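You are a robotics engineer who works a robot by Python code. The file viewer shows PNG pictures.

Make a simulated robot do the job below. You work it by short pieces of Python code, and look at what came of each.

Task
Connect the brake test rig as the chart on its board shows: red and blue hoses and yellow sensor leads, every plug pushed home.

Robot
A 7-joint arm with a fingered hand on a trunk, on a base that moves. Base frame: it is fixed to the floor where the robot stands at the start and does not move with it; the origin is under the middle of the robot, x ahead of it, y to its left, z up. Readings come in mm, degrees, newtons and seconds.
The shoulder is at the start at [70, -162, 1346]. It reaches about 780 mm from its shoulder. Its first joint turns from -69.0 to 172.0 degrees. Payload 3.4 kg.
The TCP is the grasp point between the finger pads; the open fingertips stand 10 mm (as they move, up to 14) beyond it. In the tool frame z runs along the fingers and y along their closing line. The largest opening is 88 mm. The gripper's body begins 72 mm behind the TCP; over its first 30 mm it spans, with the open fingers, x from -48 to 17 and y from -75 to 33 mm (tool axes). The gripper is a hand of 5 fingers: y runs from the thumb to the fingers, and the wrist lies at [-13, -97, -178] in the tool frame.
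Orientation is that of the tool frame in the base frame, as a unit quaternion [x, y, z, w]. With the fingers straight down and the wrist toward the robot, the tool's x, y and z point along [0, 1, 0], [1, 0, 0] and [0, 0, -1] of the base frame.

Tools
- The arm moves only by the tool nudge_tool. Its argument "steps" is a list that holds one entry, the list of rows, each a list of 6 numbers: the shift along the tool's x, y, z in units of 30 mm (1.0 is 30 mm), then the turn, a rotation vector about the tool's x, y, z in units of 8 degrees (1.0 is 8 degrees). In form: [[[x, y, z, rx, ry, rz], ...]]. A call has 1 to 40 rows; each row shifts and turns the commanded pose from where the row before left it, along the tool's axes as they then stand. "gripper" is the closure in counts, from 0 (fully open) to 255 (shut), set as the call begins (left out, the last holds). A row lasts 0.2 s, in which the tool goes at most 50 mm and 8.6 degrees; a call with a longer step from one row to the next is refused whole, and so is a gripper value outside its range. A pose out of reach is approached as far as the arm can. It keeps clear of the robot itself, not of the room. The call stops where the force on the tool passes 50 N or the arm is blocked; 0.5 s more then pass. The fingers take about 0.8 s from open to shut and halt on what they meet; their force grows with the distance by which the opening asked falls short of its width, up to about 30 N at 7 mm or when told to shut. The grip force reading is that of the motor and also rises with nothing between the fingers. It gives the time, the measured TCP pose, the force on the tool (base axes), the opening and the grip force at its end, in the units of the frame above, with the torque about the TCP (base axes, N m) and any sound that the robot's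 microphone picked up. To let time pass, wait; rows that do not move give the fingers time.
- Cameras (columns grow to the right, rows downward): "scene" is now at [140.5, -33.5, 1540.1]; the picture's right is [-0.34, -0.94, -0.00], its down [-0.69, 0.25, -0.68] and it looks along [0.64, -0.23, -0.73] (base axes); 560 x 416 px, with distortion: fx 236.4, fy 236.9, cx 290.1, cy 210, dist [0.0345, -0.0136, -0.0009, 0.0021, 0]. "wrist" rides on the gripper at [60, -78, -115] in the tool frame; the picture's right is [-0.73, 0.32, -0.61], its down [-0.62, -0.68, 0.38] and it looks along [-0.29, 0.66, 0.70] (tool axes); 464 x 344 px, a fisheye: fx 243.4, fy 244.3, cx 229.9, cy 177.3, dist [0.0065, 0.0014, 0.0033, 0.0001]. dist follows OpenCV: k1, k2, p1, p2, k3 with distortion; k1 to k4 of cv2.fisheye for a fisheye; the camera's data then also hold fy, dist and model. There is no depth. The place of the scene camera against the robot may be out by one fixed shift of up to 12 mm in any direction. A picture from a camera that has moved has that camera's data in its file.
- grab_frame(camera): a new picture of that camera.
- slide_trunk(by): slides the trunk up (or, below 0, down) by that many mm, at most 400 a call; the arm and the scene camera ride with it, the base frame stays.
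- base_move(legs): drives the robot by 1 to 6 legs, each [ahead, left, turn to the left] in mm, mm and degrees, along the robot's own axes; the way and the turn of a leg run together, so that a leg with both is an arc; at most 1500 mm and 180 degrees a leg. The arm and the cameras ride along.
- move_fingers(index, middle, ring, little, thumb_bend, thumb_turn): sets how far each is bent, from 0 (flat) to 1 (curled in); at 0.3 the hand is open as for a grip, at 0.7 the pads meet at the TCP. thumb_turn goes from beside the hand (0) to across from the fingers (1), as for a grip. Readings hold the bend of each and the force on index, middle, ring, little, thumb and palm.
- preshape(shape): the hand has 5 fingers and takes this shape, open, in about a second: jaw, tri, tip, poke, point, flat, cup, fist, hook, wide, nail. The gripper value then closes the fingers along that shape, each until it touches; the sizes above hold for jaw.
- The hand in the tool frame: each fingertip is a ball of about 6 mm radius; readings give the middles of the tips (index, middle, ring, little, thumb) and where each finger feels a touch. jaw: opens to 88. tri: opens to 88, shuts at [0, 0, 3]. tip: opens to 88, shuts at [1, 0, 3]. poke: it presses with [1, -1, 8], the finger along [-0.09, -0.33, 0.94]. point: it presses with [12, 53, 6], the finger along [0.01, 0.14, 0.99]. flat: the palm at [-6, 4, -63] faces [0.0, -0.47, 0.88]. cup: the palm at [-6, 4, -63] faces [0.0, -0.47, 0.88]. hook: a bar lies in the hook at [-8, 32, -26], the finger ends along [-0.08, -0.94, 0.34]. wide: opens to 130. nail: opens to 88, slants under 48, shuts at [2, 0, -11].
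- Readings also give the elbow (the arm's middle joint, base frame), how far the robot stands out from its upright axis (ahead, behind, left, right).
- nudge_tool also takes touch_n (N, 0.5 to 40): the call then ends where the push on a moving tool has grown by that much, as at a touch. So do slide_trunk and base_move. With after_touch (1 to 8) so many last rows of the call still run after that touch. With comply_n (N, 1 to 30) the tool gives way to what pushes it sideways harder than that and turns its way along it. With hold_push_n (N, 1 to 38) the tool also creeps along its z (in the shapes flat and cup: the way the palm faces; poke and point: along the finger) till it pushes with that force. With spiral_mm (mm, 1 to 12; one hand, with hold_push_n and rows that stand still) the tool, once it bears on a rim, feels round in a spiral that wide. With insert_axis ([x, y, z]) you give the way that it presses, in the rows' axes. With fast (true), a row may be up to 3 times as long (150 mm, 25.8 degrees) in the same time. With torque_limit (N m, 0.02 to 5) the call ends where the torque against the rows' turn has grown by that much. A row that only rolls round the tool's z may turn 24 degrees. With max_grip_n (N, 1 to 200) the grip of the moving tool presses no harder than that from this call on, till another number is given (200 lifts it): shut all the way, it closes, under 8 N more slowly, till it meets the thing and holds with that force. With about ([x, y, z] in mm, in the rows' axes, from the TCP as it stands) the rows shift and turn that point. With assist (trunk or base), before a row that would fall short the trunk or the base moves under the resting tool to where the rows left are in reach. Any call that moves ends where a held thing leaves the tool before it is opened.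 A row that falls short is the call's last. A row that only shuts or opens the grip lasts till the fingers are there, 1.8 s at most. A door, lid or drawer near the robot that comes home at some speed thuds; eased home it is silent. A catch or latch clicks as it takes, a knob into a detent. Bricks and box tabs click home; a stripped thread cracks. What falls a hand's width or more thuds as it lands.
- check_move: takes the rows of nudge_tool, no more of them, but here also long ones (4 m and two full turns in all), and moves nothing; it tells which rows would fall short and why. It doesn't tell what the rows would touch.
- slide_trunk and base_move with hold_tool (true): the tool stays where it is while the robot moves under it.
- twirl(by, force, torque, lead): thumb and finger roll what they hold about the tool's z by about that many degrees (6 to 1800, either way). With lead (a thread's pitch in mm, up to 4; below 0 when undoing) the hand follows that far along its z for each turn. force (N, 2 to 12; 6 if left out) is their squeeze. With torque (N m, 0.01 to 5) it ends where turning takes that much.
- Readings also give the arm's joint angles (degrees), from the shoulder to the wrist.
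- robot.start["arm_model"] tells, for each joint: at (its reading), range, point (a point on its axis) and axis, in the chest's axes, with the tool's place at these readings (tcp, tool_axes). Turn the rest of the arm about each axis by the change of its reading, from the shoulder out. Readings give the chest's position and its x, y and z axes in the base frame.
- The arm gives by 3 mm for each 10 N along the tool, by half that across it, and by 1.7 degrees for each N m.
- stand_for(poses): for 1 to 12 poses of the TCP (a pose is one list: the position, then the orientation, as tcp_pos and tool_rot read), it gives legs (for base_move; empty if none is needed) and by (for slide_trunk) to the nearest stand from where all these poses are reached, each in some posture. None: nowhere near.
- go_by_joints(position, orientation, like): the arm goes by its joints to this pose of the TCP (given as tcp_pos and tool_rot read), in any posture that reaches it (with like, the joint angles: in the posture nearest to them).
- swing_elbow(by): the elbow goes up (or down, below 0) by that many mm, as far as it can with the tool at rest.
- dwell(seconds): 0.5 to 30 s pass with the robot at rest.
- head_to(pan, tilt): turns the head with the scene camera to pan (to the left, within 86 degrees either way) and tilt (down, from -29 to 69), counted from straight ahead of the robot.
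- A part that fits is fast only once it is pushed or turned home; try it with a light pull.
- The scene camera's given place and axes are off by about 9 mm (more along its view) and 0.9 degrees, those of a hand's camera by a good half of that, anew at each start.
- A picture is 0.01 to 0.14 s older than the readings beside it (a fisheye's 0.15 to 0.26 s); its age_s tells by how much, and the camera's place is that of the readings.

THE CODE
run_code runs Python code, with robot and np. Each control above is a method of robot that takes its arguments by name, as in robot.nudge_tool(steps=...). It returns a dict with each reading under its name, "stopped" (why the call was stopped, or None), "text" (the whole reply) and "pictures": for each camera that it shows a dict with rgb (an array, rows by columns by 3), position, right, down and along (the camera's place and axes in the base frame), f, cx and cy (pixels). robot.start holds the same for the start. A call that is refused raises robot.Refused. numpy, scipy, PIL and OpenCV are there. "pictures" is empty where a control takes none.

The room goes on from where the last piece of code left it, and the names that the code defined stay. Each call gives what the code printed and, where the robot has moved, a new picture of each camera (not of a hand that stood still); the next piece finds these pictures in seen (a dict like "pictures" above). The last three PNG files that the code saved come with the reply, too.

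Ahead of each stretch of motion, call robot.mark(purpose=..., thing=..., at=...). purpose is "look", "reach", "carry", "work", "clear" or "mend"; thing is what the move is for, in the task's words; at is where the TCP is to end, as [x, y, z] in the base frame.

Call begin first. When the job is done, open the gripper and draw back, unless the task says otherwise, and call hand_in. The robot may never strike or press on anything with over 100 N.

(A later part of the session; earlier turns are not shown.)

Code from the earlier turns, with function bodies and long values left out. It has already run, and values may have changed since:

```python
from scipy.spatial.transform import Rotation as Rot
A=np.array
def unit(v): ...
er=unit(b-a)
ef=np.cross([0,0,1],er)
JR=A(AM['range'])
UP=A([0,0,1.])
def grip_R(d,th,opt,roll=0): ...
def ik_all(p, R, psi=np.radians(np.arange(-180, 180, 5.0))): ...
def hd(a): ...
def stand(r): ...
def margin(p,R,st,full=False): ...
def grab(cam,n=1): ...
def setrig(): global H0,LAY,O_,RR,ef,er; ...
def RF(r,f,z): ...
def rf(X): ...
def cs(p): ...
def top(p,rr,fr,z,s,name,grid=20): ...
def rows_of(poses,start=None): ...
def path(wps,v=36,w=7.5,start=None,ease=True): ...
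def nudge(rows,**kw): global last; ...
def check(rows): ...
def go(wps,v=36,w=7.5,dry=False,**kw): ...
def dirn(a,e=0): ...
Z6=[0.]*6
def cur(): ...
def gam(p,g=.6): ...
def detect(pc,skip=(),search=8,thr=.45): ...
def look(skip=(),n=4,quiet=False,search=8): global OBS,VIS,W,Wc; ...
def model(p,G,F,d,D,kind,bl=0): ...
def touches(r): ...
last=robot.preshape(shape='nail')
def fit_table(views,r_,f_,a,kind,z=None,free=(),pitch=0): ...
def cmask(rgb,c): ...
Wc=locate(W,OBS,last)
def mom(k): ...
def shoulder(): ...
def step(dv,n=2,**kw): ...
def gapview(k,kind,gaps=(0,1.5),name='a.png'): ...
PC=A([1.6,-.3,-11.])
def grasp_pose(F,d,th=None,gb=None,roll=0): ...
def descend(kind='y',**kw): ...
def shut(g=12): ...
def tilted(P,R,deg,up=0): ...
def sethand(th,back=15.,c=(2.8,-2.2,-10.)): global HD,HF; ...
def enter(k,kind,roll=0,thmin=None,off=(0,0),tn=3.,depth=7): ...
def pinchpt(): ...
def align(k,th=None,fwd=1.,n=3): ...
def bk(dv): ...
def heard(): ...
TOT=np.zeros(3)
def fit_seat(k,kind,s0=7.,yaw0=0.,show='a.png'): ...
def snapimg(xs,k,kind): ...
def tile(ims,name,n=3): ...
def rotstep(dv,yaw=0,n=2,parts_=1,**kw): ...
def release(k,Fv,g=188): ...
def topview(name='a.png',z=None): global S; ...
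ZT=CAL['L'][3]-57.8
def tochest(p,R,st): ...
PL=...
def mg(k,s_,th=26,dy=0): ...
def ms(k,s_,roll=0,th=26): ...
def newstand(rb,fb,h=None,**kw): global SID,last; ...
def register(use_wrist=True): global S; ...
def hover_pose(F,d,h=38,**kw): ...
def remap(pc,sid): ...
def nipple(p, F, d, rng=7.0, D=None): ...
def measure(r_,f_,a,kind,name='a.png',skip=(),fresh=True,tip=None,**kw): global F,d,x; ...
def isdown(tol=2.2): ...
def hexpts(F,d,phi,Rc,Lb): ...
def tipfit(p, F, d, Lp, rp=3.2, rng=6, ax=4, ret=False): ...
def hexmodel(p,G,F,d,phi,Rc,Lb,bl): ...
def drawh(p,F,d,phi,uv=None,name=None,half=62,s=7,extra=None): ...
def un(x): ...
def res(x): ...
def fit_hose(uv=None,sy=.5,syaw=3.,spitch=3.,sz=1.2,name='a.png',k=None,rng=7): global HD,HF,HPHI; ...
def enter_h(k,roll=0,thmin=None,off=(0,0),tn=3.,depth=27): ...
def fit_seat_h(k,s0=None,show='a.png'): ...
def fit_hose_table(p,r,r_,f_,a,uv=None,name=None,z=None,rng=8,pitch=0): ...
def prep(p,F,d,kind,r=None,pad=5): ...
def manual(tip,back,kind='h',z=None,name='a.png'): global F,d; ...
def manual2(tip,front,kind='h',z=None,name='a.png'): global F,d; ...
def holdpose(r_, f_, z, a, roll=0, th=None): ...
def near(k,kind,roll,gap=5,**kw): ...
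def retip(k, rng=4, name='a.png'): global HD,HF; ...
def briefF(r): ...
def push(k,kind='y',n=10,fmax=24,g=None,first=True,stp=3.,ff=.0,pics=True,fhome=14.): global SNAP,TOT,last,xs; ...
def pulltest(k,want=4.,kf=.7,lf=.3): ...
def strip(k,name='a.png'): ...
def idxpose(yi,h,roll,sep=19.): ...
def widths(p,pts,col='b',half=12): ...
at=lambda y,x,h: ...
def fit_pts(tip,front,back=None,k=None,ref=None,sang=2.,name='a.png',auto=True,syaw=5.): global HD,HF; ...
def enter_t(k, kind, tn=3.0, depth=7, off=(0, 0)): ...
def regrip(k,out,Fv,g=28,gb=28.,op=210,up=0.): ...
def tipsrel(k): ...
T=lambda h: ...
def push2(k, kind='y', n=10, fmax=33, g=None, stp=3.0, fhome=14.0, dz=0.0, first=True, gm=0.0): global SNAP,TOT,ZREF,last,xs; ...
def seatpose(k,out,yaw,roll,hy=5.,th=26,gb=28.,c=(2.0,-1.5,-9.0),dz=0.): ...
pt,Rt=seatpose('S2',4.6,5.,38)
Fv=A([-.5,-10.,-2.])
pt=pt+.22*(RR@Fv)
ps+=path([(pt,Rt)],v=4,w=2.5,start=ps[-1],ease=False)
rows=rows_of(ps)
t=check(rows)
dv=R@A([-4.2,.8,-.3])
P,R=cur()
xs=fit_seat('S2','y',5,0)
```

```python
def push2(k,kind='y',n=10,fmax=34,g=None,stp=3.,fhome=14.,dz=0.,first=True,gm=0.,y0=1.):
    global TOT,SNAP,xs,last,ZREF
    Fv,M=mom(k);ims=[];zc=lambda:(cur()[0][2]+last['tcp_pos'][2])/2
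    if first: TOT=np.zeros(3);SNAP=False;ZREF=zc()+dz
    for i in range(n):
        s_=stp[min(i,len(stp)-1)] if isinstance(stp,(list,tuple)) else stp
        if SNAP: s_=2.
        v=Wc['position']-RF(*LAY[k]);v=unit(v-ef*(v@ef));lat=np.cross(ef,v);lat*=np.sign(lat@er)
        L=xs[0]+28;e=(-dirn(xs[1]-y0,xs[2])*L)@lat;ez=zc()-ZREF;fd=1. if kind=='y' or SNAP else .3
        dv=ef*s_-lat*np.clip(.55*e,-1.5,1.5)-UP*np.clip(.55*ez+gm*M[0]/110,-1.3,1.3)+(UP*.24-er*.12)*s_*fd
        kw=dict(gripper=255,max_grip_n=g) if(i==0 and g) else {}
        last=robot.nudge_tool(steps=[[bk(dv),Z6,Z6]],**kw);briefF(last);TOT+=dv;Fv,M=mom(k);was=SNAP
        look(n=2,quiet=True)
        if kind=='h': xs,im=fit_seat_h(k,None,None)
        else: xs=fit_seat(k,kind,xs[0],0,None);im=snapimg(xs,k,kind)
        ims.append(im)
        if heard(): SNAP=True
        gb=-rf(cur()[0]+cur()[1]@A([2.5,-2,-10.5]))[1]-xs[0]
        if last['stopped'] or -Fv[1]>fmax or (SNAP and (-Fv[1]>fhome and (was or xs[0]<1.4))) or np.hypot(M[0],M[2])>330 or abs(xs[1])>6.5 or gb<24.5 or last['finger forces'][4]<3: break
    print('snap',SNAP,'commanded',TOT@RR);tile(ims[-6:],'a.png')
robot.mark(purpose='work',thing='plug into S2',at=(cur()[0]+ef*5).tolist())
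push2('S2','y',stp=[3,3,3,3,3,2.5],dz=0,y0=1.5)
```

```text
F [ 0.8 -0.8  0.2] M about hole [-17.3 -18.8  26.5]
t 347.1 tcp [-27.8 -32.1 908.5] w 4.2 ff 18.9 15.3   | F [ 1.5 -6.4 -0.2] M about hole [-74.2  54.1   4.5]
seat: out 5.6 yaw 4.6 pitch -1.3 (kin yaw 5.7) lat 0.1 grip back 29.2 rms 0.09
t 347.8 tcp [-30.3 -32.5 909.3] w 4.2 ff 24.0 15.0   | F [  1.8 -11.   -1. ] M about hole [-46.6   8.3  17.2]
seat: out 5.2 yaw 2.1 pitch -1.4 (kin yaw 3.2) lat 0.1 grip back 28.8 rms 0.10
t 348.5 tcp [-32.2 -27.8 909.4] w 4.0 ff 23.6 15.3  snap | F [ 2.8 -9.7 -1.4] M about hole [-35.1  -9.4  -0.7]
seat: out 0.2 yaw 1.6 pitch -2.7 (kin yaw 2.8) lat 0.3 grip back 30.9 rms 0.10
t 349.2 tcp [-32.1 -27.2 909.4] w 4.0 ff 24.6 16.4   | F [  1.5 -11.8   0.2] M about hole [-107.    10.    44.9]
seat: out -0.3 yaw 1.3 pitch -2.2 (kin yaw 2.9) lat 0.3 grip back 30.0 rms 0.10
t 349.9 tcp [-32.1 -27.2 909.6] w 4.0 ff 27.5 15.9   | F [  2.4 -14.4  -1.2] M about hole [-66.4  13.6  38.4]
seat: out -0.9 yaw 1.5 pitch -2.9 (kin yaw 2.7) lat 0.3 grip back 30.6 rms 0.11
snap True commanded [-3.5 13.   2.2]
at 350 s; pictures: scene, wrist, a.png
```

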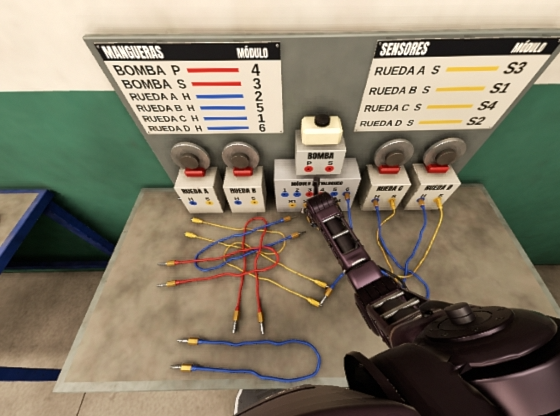

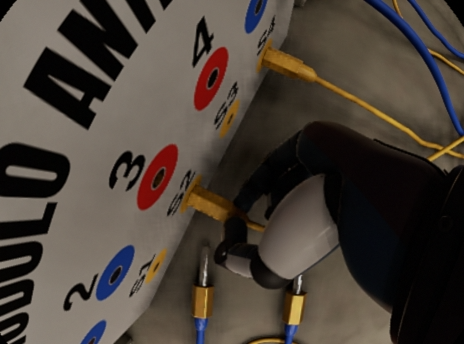

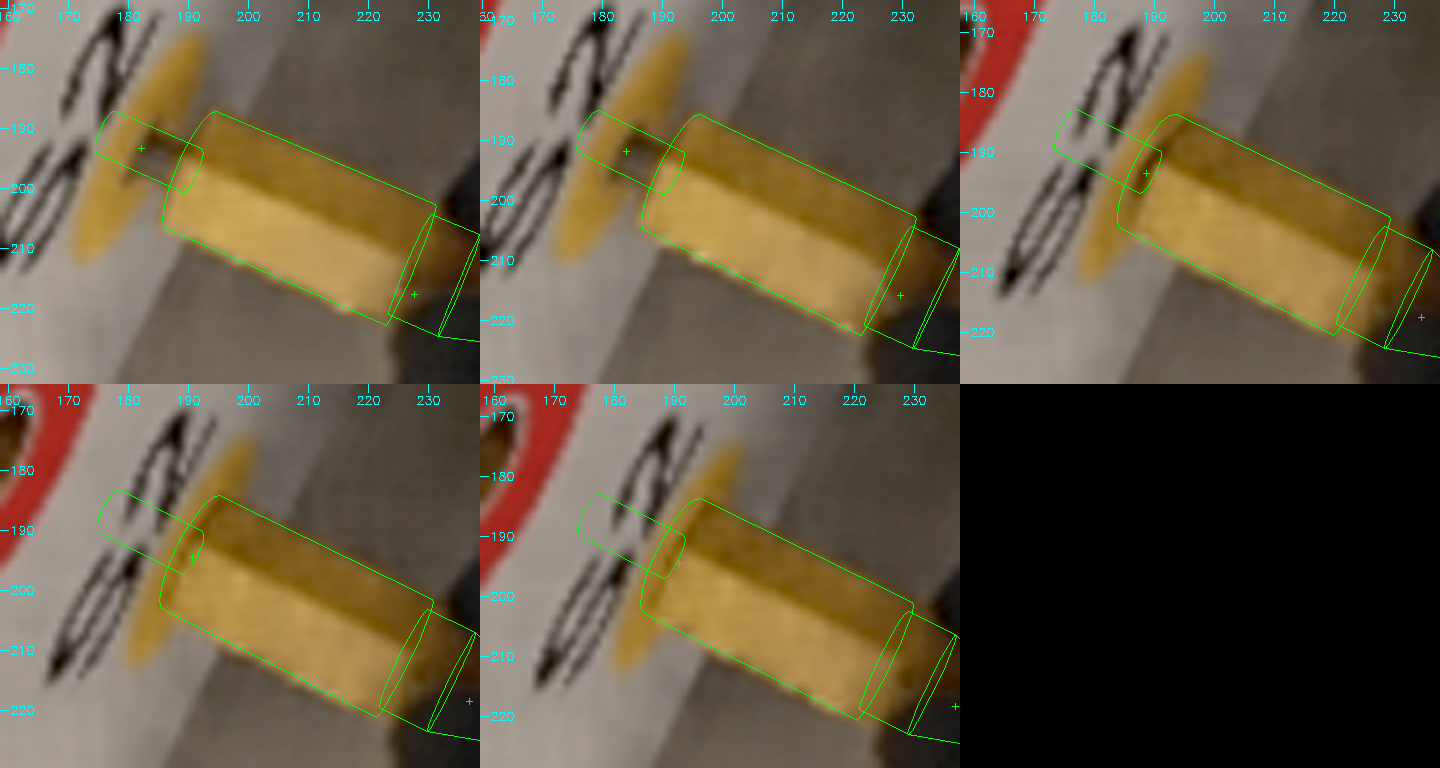

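```python
Fv=pulltest('S2',4.,.64,.3);look(n=4);gapview('S2','y')
S=grab('scene',3);top(gam(cs(S),.85),(-260,360),(-520,20),ZT+5,1.8,'c.png',50);
```

```text
F [  2.4 -14.4  -1.2] M about hole [-48.3  19.8  -0.9]
t 351.2 tcp [-30.6 -28.  910.1] F [0.7 2.9 0.1] w 3.9 ff [17.2, 0.0, 0.0, 0.0, 14.8, 0.1] tips [3.1, 7.1, -10.2] [2.7, -10.0, -12.1] q [12, 16, -5, 80, 7, -70, 127] el [  88. -374. 1108.] zc 1392.3 | None ['mean force: [2.46, -1.94, -0.54]', 'touch: [[4.0, 4.6, -8.2], -, -, -, [3.6, -6.4, -9.5]]', "joints allow a turn about the tool's z of: [100.0, -160.0]"]
F [ 0.8  2.9 -0.2] M about hole [-34.9  20.3 -24.1]
vis [-29.4 -28.3 911.5] cam [ -12.6  -31.7 1057.5] {'2': [0.0, 0.0], '4': [-0.1, -0.0], '5': [0.0, 0.1]} []
at 351 s; pictures: scene, wrist, a.png, c.png
```

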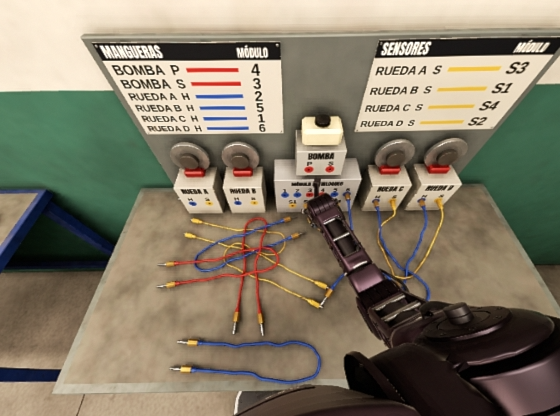

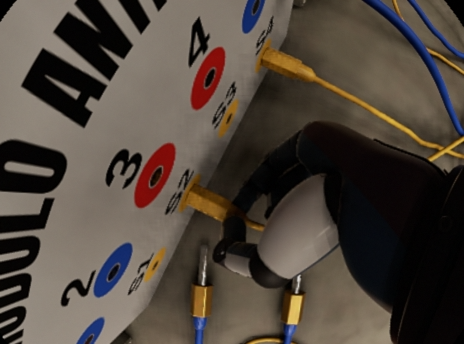

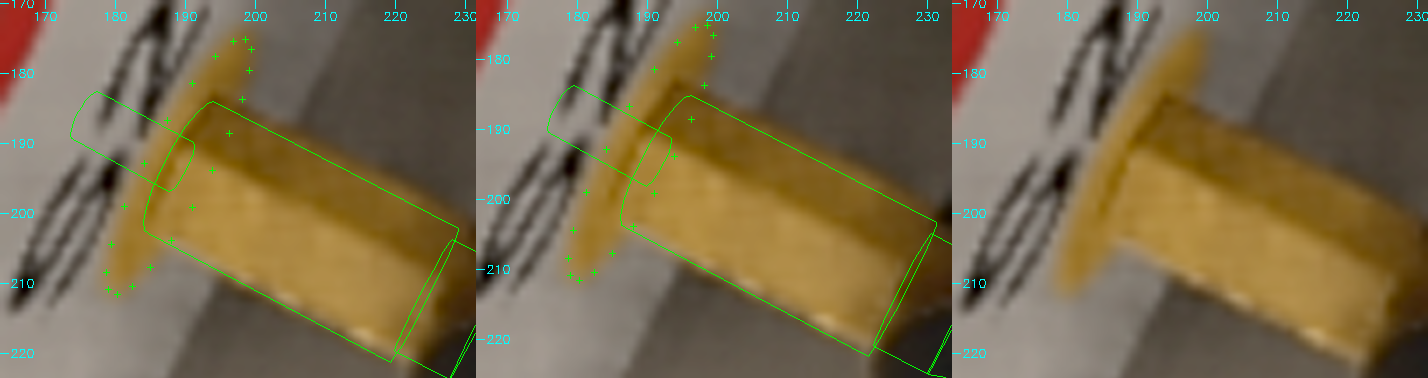

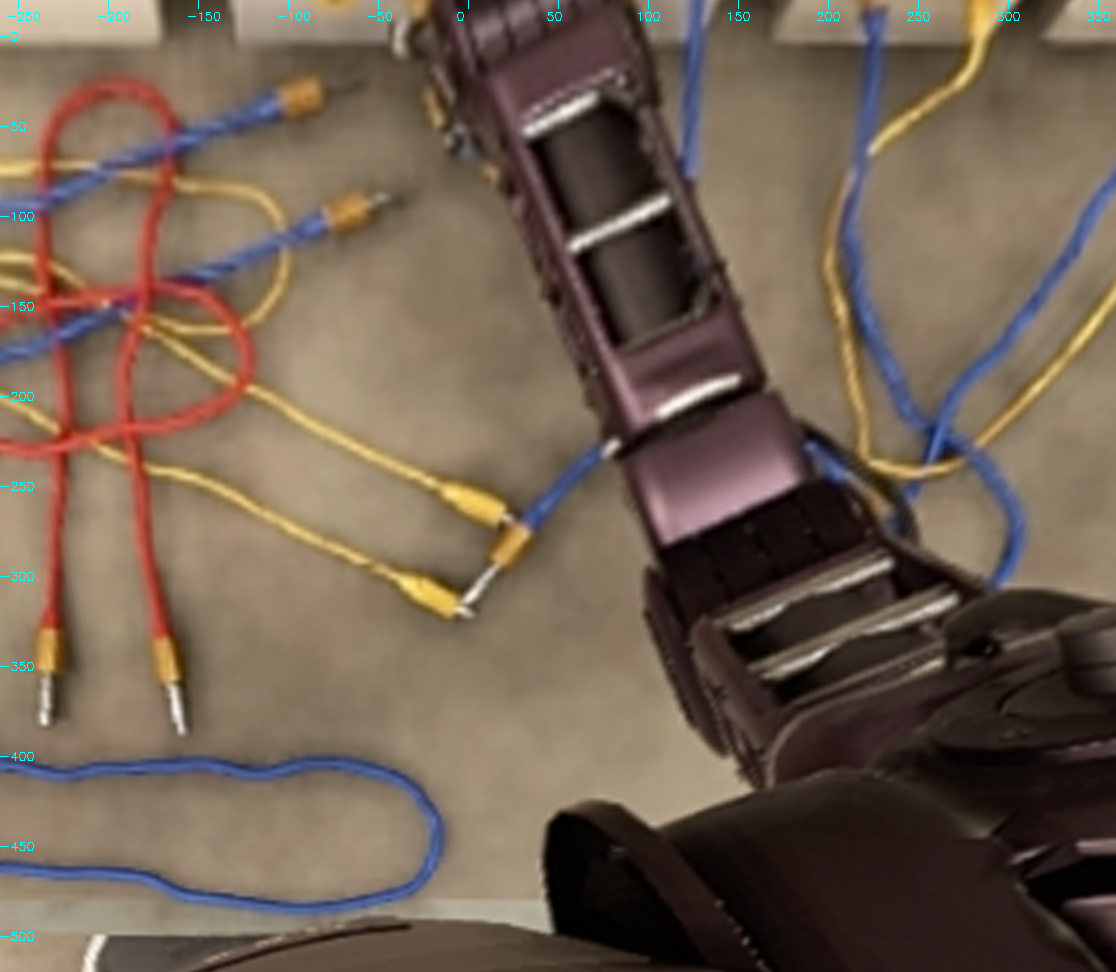

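```python
PL['B4a']=(15,-295,140)
def mq(k,s_,dy=0,th=26):
    r_,f_,a=PL[k];return margin(*grasp_pose(RF(r_,f_,ZT+6),hd(a+dy),th,27),s_,True)
for s_ in[(-77,-610,21,1392),(-310,-610,45,1392),(-310,-610,55,1420)]:
    print(s_)
    for k in['Y2a','Y2b','B2b','B2a','B4a']:
        print('  ',k,' '.join('%d:%d'%(PL[k][2]+dy,mq(k,s_,dy)[0]) for dy in(-45,-30,-15,0,15,30,45)),mq(k,s_)[1])
def colf(fb,h): h=np.radians(h);return fb-50*np.cos(h)+140*np.sin(h)
res_=[]
for rb in(-310,-270,-230):
  for h in(25,35,45,55,65,75):
    fb=min(-605,-540-(colf(0,h)))
    for zc in(1350,1392,1435):
        s_=(rb,fb,h,zc);pk={k:mg(k,s_) for k in['Y2a','Y2b','B2b','Y1a','Y1b','B1a','B1b','R1a','R1b','R2a','R2b','B4a']}
        so={k:max(ms(k,s_,ro) for ro in ros) for k,ros in dict(AH=(0,20,45),AS=(0,20,45),BH=(0,20,45),BS=(0,20,45),S1=(0,10),S3=(0,10),P=(-15,0,20,40),S=(-15,0,20,40)).items()}
        so.update({k:max(ms(k,s_,ro) for ro in(-8,0,8)) for k in'12345'})
        res_.append((s_,pk,so))
print(' '*26+' '.join('%3s'%k for k in list(pk)+list(so)))
for s_,pk,so in res_:
    if s_[0]==-310 or s_[3]==1392: print('%-26s'%str(tuple(int(v) for v in s_))+' '.join('%3d'%v for v in list(pk.values())+list(so.values())))
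```

```text
(-77, -610, 21, 1392)
   Y2a -160:13 -145:9 -130:6 -115:1 -100:-1 -85:-1 -70:-1 [  48.6   33.3  -96.8   63.3  103.5  -80.1 -100.9]
   Y2b -160:28 -145:24 -130:16 -115:6 -100:-1 -85:-1 -70:-1 [ 45.6  33.9 -96.   74.9  99.1 -76.1 -89.9]
   B2b -115:-1 -100:-1 -85:-1 -70:-1 -55:-1 -40:-1 -25:-1 None
   B2a -115:-1 -100:-1 -85:-1 -70:-1 -55:-1 -40:-1 -25:-1 None
   B4a 95:36 110:41 125:45 140:51 155:54 170:40 185:30 [-12.7  57.4 -35.4  92.7 107.6 -24.6 -46.4]
(-310, -610, 45, 1392)
   Y2a -160:-1 -145:-1 -130:-1 -115:12 -100:28 -85:32 -70:30 [ -15.1   68.6  -44.9   61.2  108.7  -71.2 -135.7]
   Y2b -160:-1 -145:5 -130:13 -115:27 -100:39 -85:35 -70:28 [ -18.6   72.6  -50.7   77.2  109.6  -59.7 -125.8]
   B2b -115:-1 -100:-1 -85:-1 -70:6 -55:11 -40:23 -25:26 [  37.5   58.2  -96.2   48.5   91.9  -76.3 -154. ]
   B2a -115:-1 -100:-1 -85:-1 -70:-1 -55:8 -40:22 -25:37 None
   B4a 95:21 110:11 125:2 140:-1 155:-1 170:-1 185:-1 None
(-310, -610, 55, 1420)
   Y2a -160:-1 -145:-1 -130:-1 -115:11 -100:27 -85:34 -70:43 [ -28.    58.5  -29.7   46.3  109.3  -71.8 -145.5]
   Y2b -160:-1 -145:0 -130:12 -115:26 -100:40 -85:49 -70:47 [ -37.6   61.8  -30.    66.   109.8  -60.6 -133.8]
   B2b -115:-1 -100:-1 -85:-1 -70:10 -55:17 -40:22 -25:31 [  18.3   57.5  -79.    36.2   94.9  -72.1 -161.6]
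   B2a -115:-1 -100:-1 -85:-1 -70:-1 -55:-1 -40:21 -25:33 None
   B4a 95:10 110:-1 125:-1 140:-1 155:-1 170:-1 185:-1 None
                          Y2a Y2b B2b Y1a Y1b B1a B1b R1a R1b R2a R2b B4a  AH  AS  BH  BS  S1  S3   P   S   1   2   3   4   5
(-310, -605, 25, 1350)      3  13   0  40  35  20  23  38  32  40  38   5   5   7  13  18  25  37  22  28   8  18  27  31  37
(-310, -605, 25, 1392)      6  16   3  49  44  31  29  48  42  50  36   5  12  13  19  24  30  43  30  28  15  25  30  35  41
(-310, -605, 25, 1435)      7  18  -1  39  52  39  35  56  54  48  34  -1  22  22  26  31  36  40  32  38  26  31  35  40  46
(-310, -605, 35, 1350)      8  23  -1  39  36  20  21  36  28  38  26   0  13   9  13  20  28  43  31  37  20  27  32  38  45
(-310, -605, 35, 1392)     11  26   2  49  44  29  26  46  38  44  35   0  13  12  19  25  33  47  30  37  26  30  35  41  47
(-310, -605, 35, 1435)     10  24  -1  47  53  33  30  57  50  48  33  -1  19  20  27  32  40  42  29  37  29  34  39  44  51
(-310, -605, 45, 1350)     14  28   1  39  36  19  16  32  25  19  13  -1  17  16  15  21  34  38  32  34  29  33  40  37  37
(-310, -605, 45, 1392)     13  28   6  49  46  25  22  42  36  24  19  -1  17  17  21  28  38  47  37  35  30  36  41  44  45
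(-310, -605, 45, 1435)     12  26   6  53  54  27  24  53  47  32  28  -1  18  20  27  33  43  42  36  41  34  38  45  50  53
(-310, -626, 55, 1350)      8   3  10  40  38  15  14  32  25  13   8  -1  19  18  23  31  33  34  26  17  33  32  29  30  29
(-310, -626, 55, 1392)      8  19  11  52  47  20  18  42  35  18  13  -1  20  21  28  31  41  44  31  23  38  38  36  38  38
(-310, -626, 55, 1435)      6  21  -1  52  55  21  20  49  42  25  21  -1  26  26  33  42  47  31  36  30  43  45  46  49  44
(-310, -645, 65, 1350)      3   0   8  45  40  12  11  32  26   9   5  -1  28  30  30  29  27  45   6   9  23  21  20  23  27
(-310, -645, 65, 1392)      2  11  -1  55  49  15  15  40  31  14  10  -1  32  34  59  62  36  34  14  13  29  31  34  33  41
(-310, -645, 65, 1435)     -1  12  -1  50  51  16  15  43  34  20  13  -1  36  38  57  53  39  10  21  22  39  38  42  41  30
(-310, -662, 75, 1350)     -1  -1  -1  46  43   6   6  34  25   6   3  -1  34  43  22  46  35  32  18  43  14  34  19  33  33
(-310, -662, 75, 1392)     -1   8  -1  55  47   8  10  37  28  11   7  -1  33  54  29  28  36  11   6  21  23  48  36  37  28
(-310, -662, 75, 1435)     -1  -1  -1  45  49  10  10  40  31  17   6  -1  36  50  49  42  25  -1  36  32  31  39  36  24  -1
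(-270, -605, 25, 1392)      6  15  -1  48  42  33  32  45  46  49  43  13  12  12  16  20  26  37  23  32   9  15  25  30  35
(-270, -605, 35, 1392)     11  26  -1  48  42  30  27  46  42  47  43  10  12  13  16  21  29  41  18  31  16  26  30  35  41
(-270, -605, 45, 1392)     16  27   2  48  42  27  23  46  38  35  24   2  17  17  17  23  33  46  30  38  25  30  36  41  44
(-270, -626, 55, 1392)     11  25   9  50  45  23  21  44  37  22  17  -1  20  21  25  28  43  43  32  26  35  38  38  39  38
(-270, -645, 65, 1392)      5  11   6  53  48  19  17  44  37  18  12  -1  32  33  37  36  36  42  17  12  32  29  31  34  33
(-270, -662, 75, 1392)     -1   7  -1  56  50  14  14  41  33  14   9  -1  28  35  63  52  31  28   6  24  27  23  47  36  37
(-230, -605, 25, 1392)      5  15  -1  40  39  36  33  43  44  49  50  24  15  12  14  17  20  32  17  27   1   9  15  25  30
(-230, -605, 35, 1392)     14  25  -1  46  40  33  30  42  45  46  48  19  10  12  13  17  25  35  17  25   7  16  25  30  35
(-230, -605, 45, 1392)     16  31  -1  46  40  28  26  43  42  44  34  13  19  17  17  18  28  40  27  33  17  25  30  36  41
(-230, -626, 55, 1392)     14  24   5  49  43  26  23  46  40  27  20   6  19  20  21  27  38  42  38  31  32  35  38  38  39
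(-230, -645, 65, 1392)      8  15   8  52  46  22  21  47  39  21  16  -1  30  33  34  38  35  38  21  17  31  32  29  31  34
(-230, -662, 75, 1392)      2   8  -1  55  48  18  18  45  37  18  12  -1  30  29  54  29  30  38   6  31  22  27  23  47  36
at 351 s; pictures: none, as the robot has not moved
```

```python
def sols(p,R,st):
    q,el=ik_all(*tochest(p,R,st))
    if not len(q): return []
    lo=JR[:,0].copy();lo[3]=15;m=(np.minimum(q-lo,JR[:,1]-q)*[1,1.5,1,1,1,1.3,1]).min(1);out=[]
    ok=(el[:,2]+st[3]>1020)&(el[:,1]<-120)&(el[:,2]<40)
    for nm,sel in(('cw',(q[:,5]<0)&(q[:,4]<20)),('ccw',(q[:,5]<0)&(q[:,4]>=20)),('flip',q[:,5]>0)):
        s=ok&sel
        if s.any(): i=np.where(s)[0][np.argmax(m[s])];out.append((nm,int(m[i]),q[i].round().astype(int).tolist()))
    return out
for s_ in[(-310,-605,25,1392),(-310,-605,45,1420),(-310,-626,55,1420),(-310,-645,65,1392)]:
    print(s_)
    for k,dys in(('B2b',(0,20,35)),('Y2a',(0,25)),('Y2b',(0,))):
        for dy in dys:
            r_,f_,a=PL[k];print('  ',k,a+dy,sols(*grasp_pose(RF(r_,f_,ZT+6),hd(a+dy),26,27),s_))
```

```text
(-310, -605, 25, 1392)
   B2b -70 [('cw', 6, [50, 3, 99, 34, -112, -75, 165]), ('ccw', 6, [59, 30, -135, 34, 111, -76, -160]), ('flip', 17, [57, 6, 127, 34, 37, 68, -8])]
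   B2b -50 [('cw', 23, [56, -8, 117, 59, -131, -48, 149]), ('ccw', 12, [62, 39, -131, 59, 85, -72, -152]), ('flip', 24, [58, -6, 121, 59, 43, 46, -29])]
   B2b -35 [('cw', 19, [61, -10, 128, 72, -144, -26, 143]), ('ccw', 14, [63, 43, -132, 72, 69, -70, -150]), ('flip', 19, [61, -10, 128, 72, 36, 26, -37])]
   Y2a -115 [('cw', 5, [51, 9, 122, 61, -105, -76, 167]), ('ccw', 19, [53, 57, -126, 61, 124, -66, -134]), ('flip', 19, [53, 57, -126, 61, -56, 66, 46])]
   Y2a -90 [('cw', 25, [50, -4, 117, 77, -102, -62, 146]), ('ccw', 20, [54, 58, -125, 77, 97, -65, -128]), ('flip', 25, [52, -3, 121, 77, 74, 58, -33])]
   Y2b -115 [('cw', 13, [53, 1, 125, 77, -100, -70, 159]), ('ccw', 25, [48, 63, -117, 77, 111, -62, -120]), ('flip', 25, [48, 63, -117, 77, -69, 62, 60])]
(-310, -605, 45, 1420)
   B2b -70 [('cw', 11, [38, 19, 107, 37, -100, -72, 160]), ('ccw', 12, [39, 51, -109, 37, 104, -71, -159]), ('flip', 19, [44, 21, 125, 37, 60, 66, -17])]
   B2b -50 [('cw', 34, [40, 6, 111, 60, -101, -53, 137]), ('ccw', 21, [46, 56, -122, 60, 88, -61, -151]), ('flip', 36, [40, 6, 111, 60, 79, 53, -43])]
   B2b -35 [('cw', 34, [37, 0, 109, 71, -89, -42, 118]), ('ccw', 24, [45, 60, -122, 71, 69, -59, -145]), ('flip', 34, [37, 0, 109, 71, 91, 42, -62])]
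   Y2a -115 [('cw', 6, [36, 29, 140, 52, -101, -75, 165]), ('ccw', 25, [11, 66, -90, 52, 131, -62, -145]), ('flip', 30, [26, 65, -117, 52, -33, 57, 29])]
   Y2a -90 [('cw', 20, [36, 12, 127, 71, -90, -65, 143]), ('ccw', 35, [25, 68, -108, 71, 109, -51, -137]), ('flip', 38, [25, 68, -108, 71, -71, 51, 43])]
   Y2b -115 [('cw', 8, [39, 20, 138, 70, -93, -71, 156]), ('ccw', 36, [12, 70, -94, 70, 127, -50, -135]), ('flip', 41, [19, 69, -106, 70, -47, 48, 43])]
(-310, -626, 55, 1420)
   B2b -70 [('cw', 5, [26, 33, 103, 20, -84, -77, 166]), ('ccw', 1, [20, 51, -73, 20, 90, -75, -171]), ('flip', 5, [33, 49, -137, 20, -34, 67, 4])]
   B2b -50 [('cw', 31, [34, 17, 115, 54, -96, -56, 137]), ('ccw', 14, [29, 63, -105, 54, 90, -59, -157]), ('flip', 32, [33, 62, -113, 54, -85, 56, 23])]
   B2b -35 [('cw', 39, [27, 8, 105, 66, -78, -50, 119]), ('ccw', 23, [36, 65, -121, 66, 77, -51, -149]), ('flip', 39, [27, 8, 105, 66, 102, 50, -61])]
   Y2a -115 [('ccw', 17, [-9, 63, -70, 39, 137, -67, -154]), ('flip', 24, [11, 62, -116, 39, -11, 62, 15])]
   Y2a -90 [('cw', 15, [28, 21, 132, 64, -86, -69, 144]), ('ccw', 29, [-17, 68, -58, 64, 104, -57, -143]), ('flip', 44, [9, 70, -101, 64, -56, 47, 31])]
   Y2b -115 [('cw', 3, [29, 28, 144, 62, -90, -76, 158]), ('ccw', 31, [-22, 67, -56, 62, 127, -55, -141]), ('flip', 42, [3, 70, -97, 62, -30, 48, 29])]
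(-310, -645, 65, 1392)
   B2b -70 [('cw', 9, [25, 42, 136, 25, -108, -72, 160]), ('flip', 9, [25, 58, -136, 25, -23, 65, -2])]
   B2b -50 [('cw', 26, [29, 25, 120, 56, -90, -59, 130]), ('ccw', 10, [2, 71, -76, 56, 91, -58, -161]), ('flip', 38, [22, 71, -109, 56, -75, 51, 18])]
   B2b -35 [('cw', 34, [23, 16, 112, 68, -71, -55, 112]), ('ccw', 20, [26, 74, -117, 68, 85, -43, -151]), ('flip', 42, [18, 74, -105, 68, -99, 46, 28])]
   Y2a -115 [('ccw', 12, [-32, 62, -47, 36, 139, -71, -160]), ('flip', 19, [-7, 64, -107, 36, 2, 66, 7])]
   Y2a -90 [('cw', 9, [21, 28, 138, 64, -83, -74, 140]), ('ccw', 21, [-44, 67, -34, 64, 111, -56, -149]), ('flip', 48, [-13, 74, -86, 64, -42, 44, 20])]
   Y2b -115 [('ccw', 21, [-43, 68, -42, 62, 139, -54, -150]), ('flip', 42, [-11, 72, -95, 62, -10, 49, 14])]
at 351 s; pictures: none, as the robot has not moved
```

```python
for s_ in[(-310,-605,32,1427),(-310,-605,40,1427)]:
    print(s_)
    for k,dys in(('B2b',(0,15)),('Y2a',(0,15)),('Y2b',(0,15)),('B4a',(0,-15)),('R2a',(0,)),('R2b',(0,)),('B1b',(0,)),('Y1a',(0,))):
        for dy in dys:
            r_,f_,a=PL[k];print('  ',k,a+dy,[o for o in sols(*grasp_pose(RF(r_,f_,ZT+6),hd(a+dy),26,27),s_) if o[0]!='flip'])
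    for k,ro in(('AH',45),('AH',55),('AS',45),('BH',40),('BS',40),('S1',5),('S3',0),('1',0),('P',-10),('P',30),('S',0)):
        R=grip_R(hd(4),26,'A',ro);print('  ',k,ro,[o for o in sols(RF(*LAY[k])-ef*45-R@PC,R,s_) if o[0]!='flip'])
```

```text
(-310, -605, 32, 1427)
   B2b -70 []
   B2b -55 [('cw', 20, [39, 1, 91, 45, -99, -65, 151]), ('ccw', 15, [51, 40, -125, 45, 92, -68, -157])]
   Y2a -115 [('cw', 1, [41, 17, 122, 50, -96, -79, 171]), ('ccw', 23, [40, 56, -121, 50, 134, -63, -143])]
   Y2a -100 [('cw', 14, [42, 8, 120, 61, -97, -70, 158]), ('ccw', 25, [43, 58, -122, 61, 116, -59, -138])]
   Y2b -115 [('cw', 10, [45, 9, 129, 68, -97, -71, 162]), ('ccw', 32, [36, 62, -113, 68, 120, -56, -128])]
   Y2b -100 [('cw', 20, [43, 0, 123, 76, -92, -65, 151]), ('ccw', 31, [36, 61, -112, 76, 102, -57, -123])]
   B4a 140 []
   B4a 125 [('cw', 15, [-12, 59, -83, 31, -137, -68, -121]), ('ccw', 15, [-30, 47, -1, 31, 148, -66, -100])]
   R2a 180 [('cw', 11, [49, 55, -135, 85, -152, -25, -141]), ('ccw', 50, [-6, 56, -48, 85, 113, -39, -74])]
   R2b -172 [('cw', 3, [51, 57, -143, 80, -157, -33, -144]), ('ccw', 43, [-11, 59, -44, 80, 118, -47, -89])]
   B1b 87 [('cw', 30, [-35, 26, -52, 101, -68, -55, 137])]
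   Y1a 72 [('cw', 48, [23, 30, -55, 64, -10, -41, 123])]
   AH 45 [('cw', 17, [18, 21, -23, 75, 14, -67, 154]), ('ccw', 24, [66, 35, -122, 75, 45, -38, -148])]
   AH 55 [('cw', 25, [13, 16, -9, 76, 18, -62, 141]), ('ccw', 28, [62, 40, -117, 76, 37, -28, -143])]
   AS 45 [('cw', 19, [11, 27, -19, 81, 19, -66, 151]), ('ccw', 22, [64, 44, -119, 81, 40, -37, -149])]
   BH 40 [('cw', 18, [2, 31, -7, 86, 20, -67, 141]), ('ccw', 22, [3, 37, -16, 86, 24, -64, 149])]
   BS 40 [('cw', 24, [61, -7, 121, 85, -34, -52, 24]), ('ccw', 27, [-3, 42, -10, 85, 29, -60, 144])]
   S1 5 [('cw', 36, [11, 1, 51, 76, -35, -53, 89]), ('ccw', 11, [60, 56, -133, 76, 36, -52, -161])]
   S3 0 [('cw', 48, [12, 9, 62, 67, -33, -42, 80]), ('ccw', 10, [54, 61, -134, 67, 32, -44, -162])]
   1 0 [('cw', 26, [13, -5, 50, 90, -43, -60, 84]), ('ccw', 8, [73, 59, -138, 90, 39, -67, -163])]
   P -10 [('cw', 25, [73, -6, 118, 107, -23, -22, -18]), ('ccw', 12, [88, 5, 135, 107, 21, -22, -78])]
   P 30 [('cw', 27, [83, 16, 118, 102, -52, -60, -1]), ('ccw', 19, [-44, 64, 32, 102, 50, -66, 135])]
   S 0 [('cw', 40, [63, 4, 107, 103, -36, -44, 2]), ('ccw', 8, [-57, 79, 24, 103, 28, -72, 156])]
(-310, -605, 40, 1427)
   B2b -70 [('cw', 5, [37, 18, 93, 28, -91, -77, 167]), ('ccw', 9, [41, 43, -109, 28, 102, -74, -163])]
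   B2b -55 [('cw', 25, [38, 6, 101, 50, -99, -62, 147]), ('ccw', 17, [47, 49, -121, 50, 92, -65, -155])]
   Y2a -115 [('cw', 3, [37, 24, 132, 50, -97, -77, 168]), ('ccw', 25, [28, 62, -111, 50, 137, -61, -146])]
   Y2a -100 [('cw', 17, [40, 16, 129, 62, -98, -68, 155]), ('ccw', 31, [30, 64, -111, 62, 118, -56, -140])]
   Y2b -115 [('cw', 12, [40, 15, 134, 68, -93, -72, 159]), ('ccw', 36, [26, 66, -109, 68, 128, -51, -134])]
   Y2b -100 [('cw', 19, [39, 6, 128, 76, -88, -66, 148]), ('ccw', 37, [28, 66, -109, 76, 108, -50, -126])]
   B4a 140 []
   B4a 125 []
   R2a 180 [('cw', 18, [39, 62, -128, 86, -146, -27, -149]), ('ccw', 44, [-22, 56, -34, 86, 118, -37, -80])]
   R2b -172 [('cw', 11, [40, 63, -135, 80, -152, -35, -151]), ('ccw', 39, [-27, 58, -30, 80, 122, -46, -94])]
   B1b 87 [('cw', 26, [-37, 26, -53, 100, -69, -60, 143])]
   Y1a 72 [('cw', 53, [8, 28, -26, 69, -13, -39, 107])]
   AH 45 [('cw', 17, [10, 25, -14, 81, 15, -68, 154]), ('ccw', 26, [64, 46, -120, 81, 40, -38, -142])]
   AH 55 [('cw', 24, [6, 19, 1, 81, 20, -62, 141]), ('ccw', 32, [59, 50, -114, 81, 31, -29, -137])]
   AS 45 [('cw', 19, [2, 30, -8, 85, 20, -66, 151]), ('ccw', 27, [60, 55, -116, 85, 35, -37, -144])]
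   BH 40 [('cw', 24, [60, -7, 121, 89, -32, -52, 29]), ('ccw', 25, [60, 64, -121, 89, 31, -34, -145])]
   BS 40 [('cw', 27, [53, -2, 116, 88, -29, -60, 29]), ('ccw', 28, [-16, 42, 3, 88, 31, -58, 144])]
   S1 5 [('cw', 37, [9, 2, 63, 78, -33, -51, 84]), ('ccw', 15, [52, 65, -127, 78, 33, -51, -157])]
   S3 0 [('cw', 51, [9, 11, 74, 67, -30, -41, 75]), ('ccw', 14, [42, 68, -125, 67, 29, -42, -157])]
   1 0 [('cw', 27, [13, -4, 62, 92, -40, -58, 79]), ('ccw', 10, [69, 69, -136, 92, 36, -65, -160])]
   P -10 [('cw', 33, [65, 1, 113, 108, -30, -30, -3]), ('ccw', 10, [89, 18, 136, 108, 20, -26, -81])]
   P 30 [('cw', 26, [83, 28, 120, 102, -52, -61, -5]), ('ccw', 22, [91, 112, -124, 102, 57, -46, 148])]
   S 0 [('cw', 39, [57, 13, 108, 103, -33, -50, 5]), ('ccw', 11, [93, 108, -133, 103, 29, -67, 161])]
at 351 s; pictures: none, as the robot has not moved
```

```python
P,R=cur();up=unit(-R[:,2]+ef*(R[:,2]@ef))
wps=[(P+up*24-ef*14,R),holdpose(5,-110,975,4,34),holdpose(10,-175,985,5,28)]
t=go(wps,v=30,w=6,dry=True)
if t.startswith('every'):
    release('S2',Fv,188)
    robot.mark(purpose='reach',thing='yellow lead plug for S3 (driving to the left half)',at=RF(-8,-255,877).tolist())
    go(wps,v=30,w=6)
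    newstand(-290,-608,40,hold_tool=True)
    last=robot.head_to(pan=-48,tilt=55);print(np.round(stand(last),1))
```

```text
CHECK 7 would fall short: row 6, 7 (row 6: joint 6, 7 at its end (1 is at the shoulder); short by 28.0 mm and 3.0 degrees; another posture of the arm reaches the last pose; with assist the robot looks for a place from which the rows are in reach)
at 351 s; pictures: scene, wrist
```

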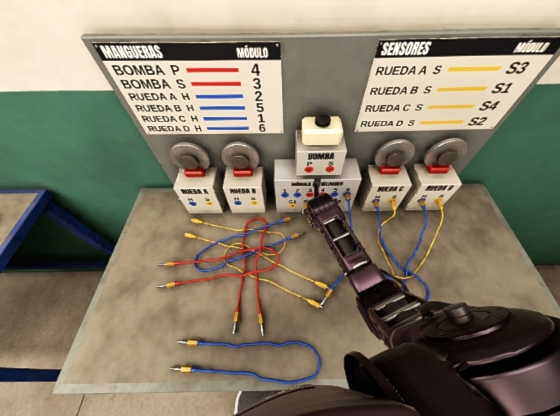

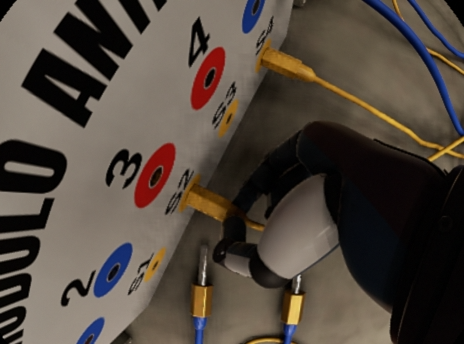

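```python
wps=[(P+up*24-ef*14,R),holdpose(0,-125,975,8,40)]
t=go(wps,v=30,w=6,dry=True)
if t.startswith('every'):
    release('S2',Fv,188)
    robot.mark(purpose='reach',thing='yellow lead plug for S3 (driving to the left half)',at=RF(-8,-255,877).tolist())
    go(wps,v=30,w=6)
    newstand(-290,-608,40,hold_tool=True)
    last=robot.head_to(pan=-48,tilt=55);print(np.round(stand(last),1))
```

```text
CHECK 5 every row is in reach

t 352.1 tcp [-30.2 -28.5 910.6] F [-0.9  0.6  1.3] w 25.1 ff [0.0, 0.1, 0.0, 0.1, 0.0, 0.1] tips [2.1, 18.6, -11.0] [1.8, -19.7, -11.1] q [13, 16, -5, 80, 7, -69, 127] el [  90. -372. 1108.] zc 1393.7 | None ["joints allow a turn about the tool's z of: [100.0, -160.0]"]
t 353.8 tcp [  -7.1 -123.8  966.7] F [ 0.1 -0.4 -0.2] w 23.5 ff [0.1, 0.0, 0.1, 0.0, 0.2, 0.0] tips [1.8, 18.0, -11.2] [2.4, -17.8, -10.5] q [-2, 36, -15, 111, 22, -81, 144] el [ 200. -403. 1136.] zc 1392.1 | None ["joints allow a turn about the tool's z of: [30.0, -360.0]"]
t 358.8 tcp [  -5.2 -124.3  966.7] F [ 0.1 -0.6  0.3] w 23.5 ff [0.0, 0.0, 0.0, 0.0, 0.1, 0.0] tips [1.8, 18.0, -11.2] [2.4, -17.8, -10.5] q [-56, 49, 36, 92, 62, -45, 117] el [  71. -441. 1267.] zc 1392.2 | None []
[-284.5 -642.8   39.8 1392.2]
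at 360 s; pictures: scene, wrist
```

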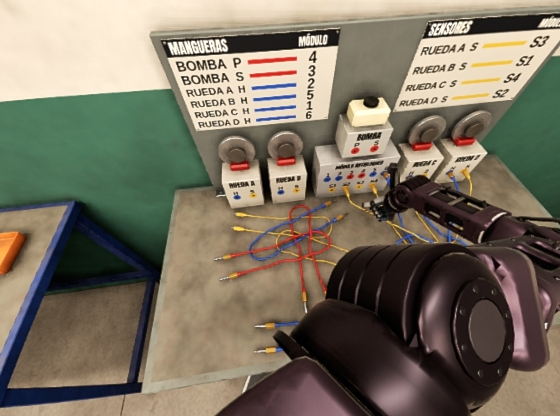

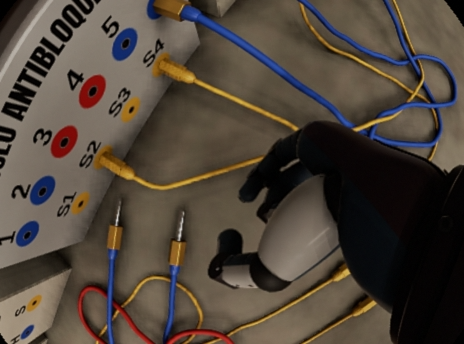

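```python
register();st=stand(last)
for s_ in[st,(st[0],-608,st[2],st[3])]:
    print(np.round(s_))
    for k,dys in(('B2b',(0,15,25)),('Y2a',(0,15,25)),('Y2b',(0,15)),('B4a',(0,-15))):
        for dy in dys:
            r_,f_,a=PL[k];print('  ',k,a+dy,[o for o in sols(*grasp_pose(RF(r_,f_,ZT+6),hd(a+dy),26,27),s_) if o[0]!='flip'])
    print('  ',{k:max(ms(k,s_,ro) for ro in ros) for k,ros in dict(AH=(45,),AS=(45,),BH=(20,45),BS=(20,45),S1=(0,),S3=(0,),P=(-15,0,30),S=(0,)).items()})
top(gam(Wc,.7),(-200,360),(-420,0),ZT+5,2,'a.png',50);
```

```text
scene ['AH', 'BH', '1', '2', '3', '4', '5', 'S3', 'P', 'S'] [885.58, -285.16, -21.68]
vis [  -3.6 -123.6  967.9] cam [  17.7 -117.1 1113.2] {'BH': [-0.0, -0.1], 'BS': [0.1, -0.1], '1': [-0.0, 0.0], '2': [-0.0, -0.0], '3': [-0.1, 0.1], '4': [-0.0, -0.0], '5': [0.0, -0.0], 'S1': [0.1, 0.0], 'S3': [0.0, 0.1]} []
chi 0.85 L [379.77, 230.02, 27.56, 939.12, 39.56, 978.49, 49.94, 918.79, 29.32, 1093.41, -0.68]
wrist [-0.57, 3.03, 2.86, 0.13, -0.2, -0.09] [0.39, 0.44, 0.54, 0.03, 0.04, 0.05]
scene [10.43, -4.61, 0.14, -0.52, -0.21, -0.04] [0.79, 1.58, 0.9, 0.11, 0.06, 0.07]
st [885.41, -281.43, -21.58] [0.81, 0.86, 0.1]
vis [  -2.7 -122.9  966.8] cam [  17.8 -117.1 1113.5] {'BH': [-0.1, -0.0], 'BS': [0.1, -0.1], '1': [-0.0, 0.0], '2': [-0.0, -0.0], '3': [-0.1, 0.1], '4': [-0.0, -0.0], '5': [0.0, -0.0], 'S1': [0.0, 0.0], 'S3': [0.0, 0.0]} []
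stand [-282.5 -640.3   39.7 1392.2]
[-283. -640.   40. 1392.]
   B2b -70 [('cw', 2, [46, 20, 105, 24, -109, -79, 169]), ('ccw', 5, [51, 39, -128, 24, 117, -77, -167])]
   B2b -55 [('cw', 23, [48, 7, 108, 50, -113, -62, 149]), ('ccw', 14, [57, 47, -130, 50, 99, -68, -157])]
   B2b -45 [('cw', 35, [47, 1, 105, 60, -107, -54, 137]), ('ccw', 16, [58, 50, -130, 60, 87, -66, -154])]
   Y2a -115 [('cw', 3, [48, 24, 133, 57, -107, -77, 169]), ('ccw', 21, [45, 64, -126, 57, 139, -63, -142])]
   Y2a -100 [('cw', 15, [50, 16, 130, 67, -108, -67, 156]), ('ccw', 25, [43, 67, -117, 67, 117, -62, -136])]
   Y2a -90 [('cw', 21, [48, 9, 124, 74, -101, -64, 147]), ('ccw', 26, [43, 67, -117, 74, 105, -61, -133])]
   Y2b -115 [('cw', 11, [52, 16, 135, 74, -103, -70, 160]), ('ccw', 31, [40, 69, -116, 74, 125, -56, -128])]
   Y2b -100 [('cw', 17, [50, 6, 130, 82, -98, -65, 149]), ('ccw', 31, [41, 69, -116, 82, 108, -56, -123])]
   B4a 140 [('cw', 16, [-17, 66, -76, 40, -145, -69, -124]), ('ccw', 16, [-39, 50, 5, 40, 145, -69, -100])]
   B4a 125 [('cw', 25, [-32, 67, -60, 49, -137, -61, -123]), ('ccw', 21, [-45, 40, 27, 49, 131, -63, -86])]
   {'AH': 13, 'AS': 15, 'BH': 21, 'BS': 26, 'S1': 38, 'S3': 48, 'P': 36, 'S': 29}
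[-283. -608.   40. 1392.]
   B2b -70 [('cw', 13, [50, 9, 112, 48, -113, -70, 159]), ('ccw', 13, [56, 47, -130, 48, 110, -71, -153])]
   B2b -55 [('cw', 29, [49, 0, 110, 63, -109, -57, 143]), ('ccw', 16, [59, 51, -131, 63, 93, -67, -148])]
   B2b -45 [('cw', 30, [51, -3, 116, 71, -112, -44, 134]), ('ccw', 15, [59, 53, -131, 71, 82, -66, -145])]
   Y2a -115 [('cw', 9, [49, 21, 134, 67, -104, -73, 162]), ('ccw', 28, [39, 69, -116, 67, 130, -59, -135])]
   Y2a -100 [('cw', 18, [48, 11, 128, 76, -100, -67, 150]), ('ccw', 30, [40, 69, -116, 76, 112, -58, -130])]
   Y2a -90 [('cw', 21, [47, 5, 126, 81, -97, -61, 142]), ('ccw', 29, [40, 69, -115, 81, 100, -58, -126])]
   Y2b -115 [('cw', 13, [49, 11, 133, 81, -96, -71, 154]), ('ccw', 35, [27, 72, -101, 81, 116, -54, -121])]
   Y2b -100 [('cw', 19, [47, 1, 128, 88, -90, -66, 144]), ('ccw', 33, [37, 70, -114, 88, 103, -53, -117])]
   B4a 140 [('cw', 20, [-26, 68, -69, 48, -143, -65, -130]), ('ccw', 19, [-47, 47, 10, 48, 144, -65, -100])]
   B4a 125 [('cw', 27, [-39, 67, -55, 54, -135, -60, -129]), ('ccw', 18, [-47, 32, 36, 54, 121, -66, -84])]
   {'AH': 15, 'AS': 13, 'BH': 18, 'BS': 24, 'S1': 32, 'S3': 46, 'P': 30, 'S': 26}
at 360 s; pictures: a.png
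```

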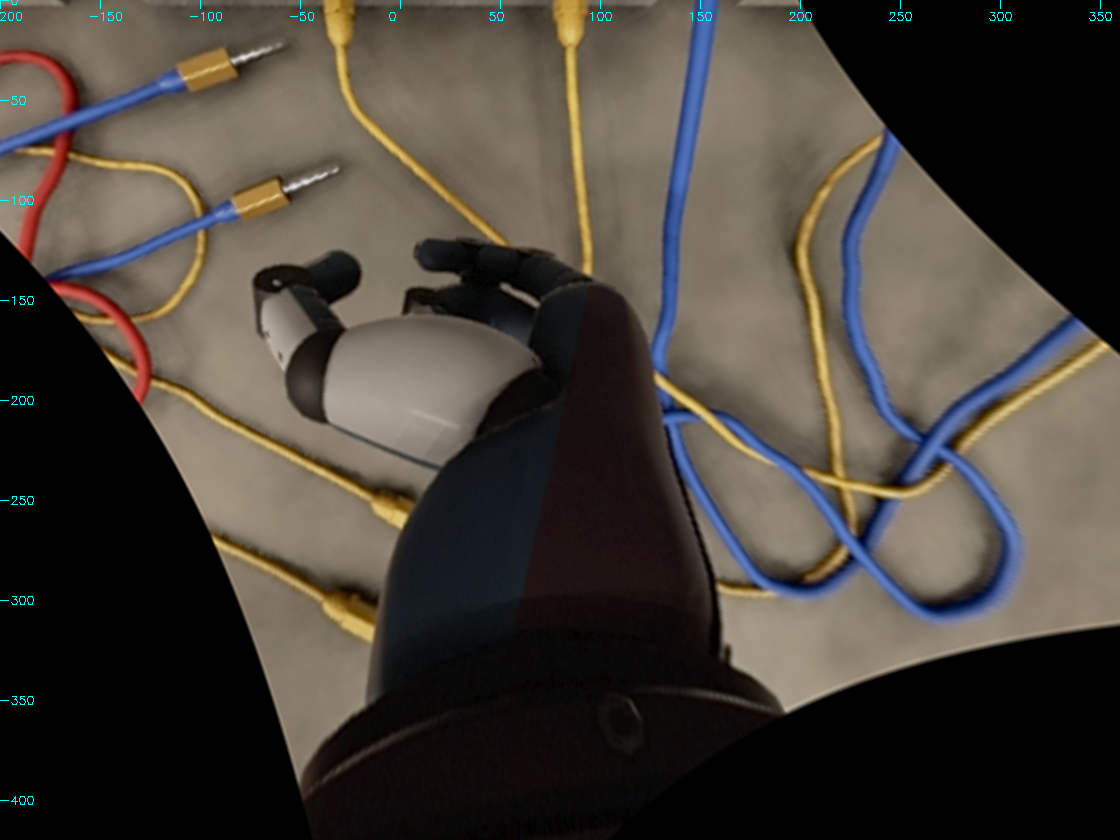

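```python
TH=28;GB=27
F=RF(17,-266,ZT+6);d=hd(-103);hp,Rg=hover_pose(F,d,h=42);gp,_=grasp_pose(F,d)
wps=[holdpose(-10,-170,975,-15,18),holdpose(-12,-215,960,-60,4),(hp,Rg)]
ps=path(wps)+path([(gp,Rg)],v=12,start=(hp,Rg));print(len(ps),check(rows_of(ps))[:400])
print(sols(hp,Rg,stand(last)))
```

```text
23 would fall short: row 6, 7, 8, 9, 10, 11, 12, 13, 14, 15, 16, 17, 18 (row 6: joint 6, 7 at its end (1 is at the shoulder); short by 4.0 mm and 4.0 degrees; another posture of the arm reaches the last pose; with assist the robot looks for a place from which the rows are in reach)
fingertips at the last pose, as now bent (base frame): [[633.0, -166.0, 887.0], [663.0, -161.0, 909.0], [673.0, -150.0, 
[('cw', 15, [57, 16, 128, 74, -112, -69, 157]), ('ccw', 19, [55, 71, -125, 74, 117, -66, -131]), ('flip', 19, [55, 71, -125, 74, -63, 66, 49])]
at 360 s; pictures: scene, wrist
```

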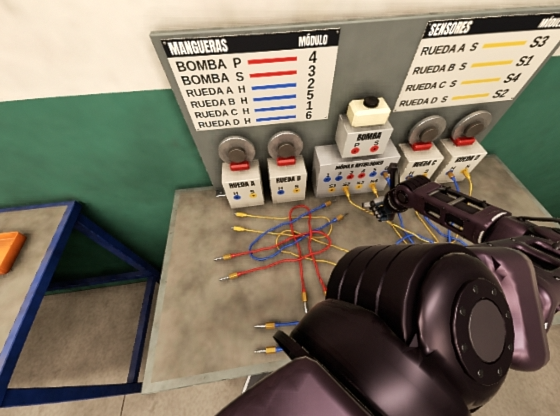

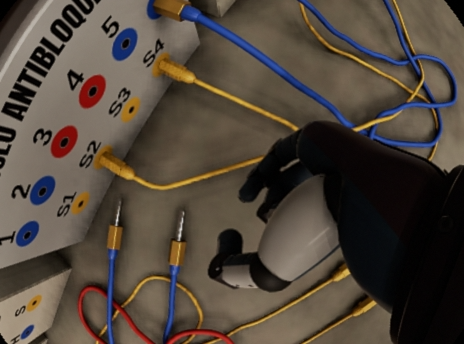

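```python
def tryp(wps,tail=None,**kw):
    ps=path(wps,**kw)
    if tail: ps2=ps+path(tail,v=12,start=ps[-1])
    else: ps2=ps
    t=check(rows_of(ps2)[:40]);print(len(ps),t[:230].split('fingertips')[0].strip());return t.startswith('every')
tryp([holdpose(0,-170,970,10,0),holdpose(-5,-215,960,-50,-5),(hp,Rg)],[(gp,Rg)])
tryp([holdpose(20,-190,960,15,5),holdpose(10,-230,950,-45,0),(hp,Rg)],[(gp,Rg)],w=5)
tryp([holdpose(30,-160,975,5,30),holdpose(30,-200,975,-45,30),holdpose(5,-235,955,-85,15),(hp,Rg)],[(gp,Rg)])
tryp([holdpose(0,-170,975,60,20),holdpose(0,-230,965,140,5),holdpose(-5,-250,950,205,0),(hp,Rg)],[(gp,Rg)],w=8.3)
```

```text
22 every row is in reach
32 every row is in reach
18 would fall short: row 9, 10, 11, 12, 13, 14, 15, 16, 17, 18 (row 9: joint 6, 7 at its end (1 is at the shoulder); short by 5.0 mm and 7.0 degrees; another posture of the arm reaches the last pose; with assist the robot looks for a
32 every row is in reach
at 360 s; pictures: scene, wrist
```

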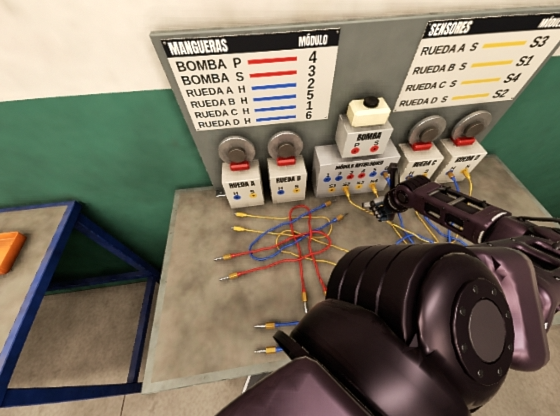

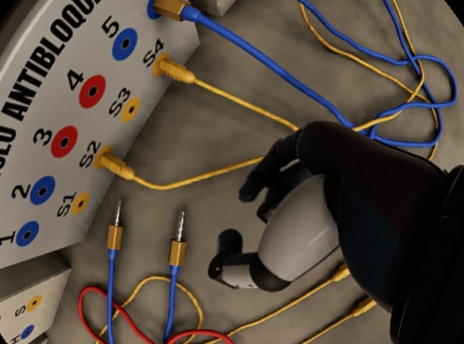

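```python
robot.mark(purpose='reach',thing='yellow lead plug for S3',at=gp.tolist())
go([holdpose(0,-170,970,10,0),holdpose(-5,-215,960,-50,-5),(hp,Rg)]);look()
measure(17,-266,-115,'y',fresh=False)
```

```text
t 364.9 tcp [ -10.8 -250.2  919.2] F [0.2 0.3 0.1] w 23.5 ff [0.1, 0.0, 0.0, 0.0, 0.0, 0.1] tips [1.8, 17.3, -11.4] [2.4, -17.8, -10.5] q [48, 10, 115, 74, -97, -80, 154] el [-280. -267. 1185.] zc 1392.9 | None ["joints allow a turn about the tool's z of: [100.0, -90.0]"]
vis [ -10.9 -250.8  918.6] cam [   4.1 -173.2 1044. ] {} []
plug [18.73, -264.55, -118.12, 886.8, 0.0, 1.25] rms 0.139
grip point in tool [-10.   -0.4  30.8] [84.8 26.3 46.1]
at 365 s; pictures: scene, wrist, a.png
```

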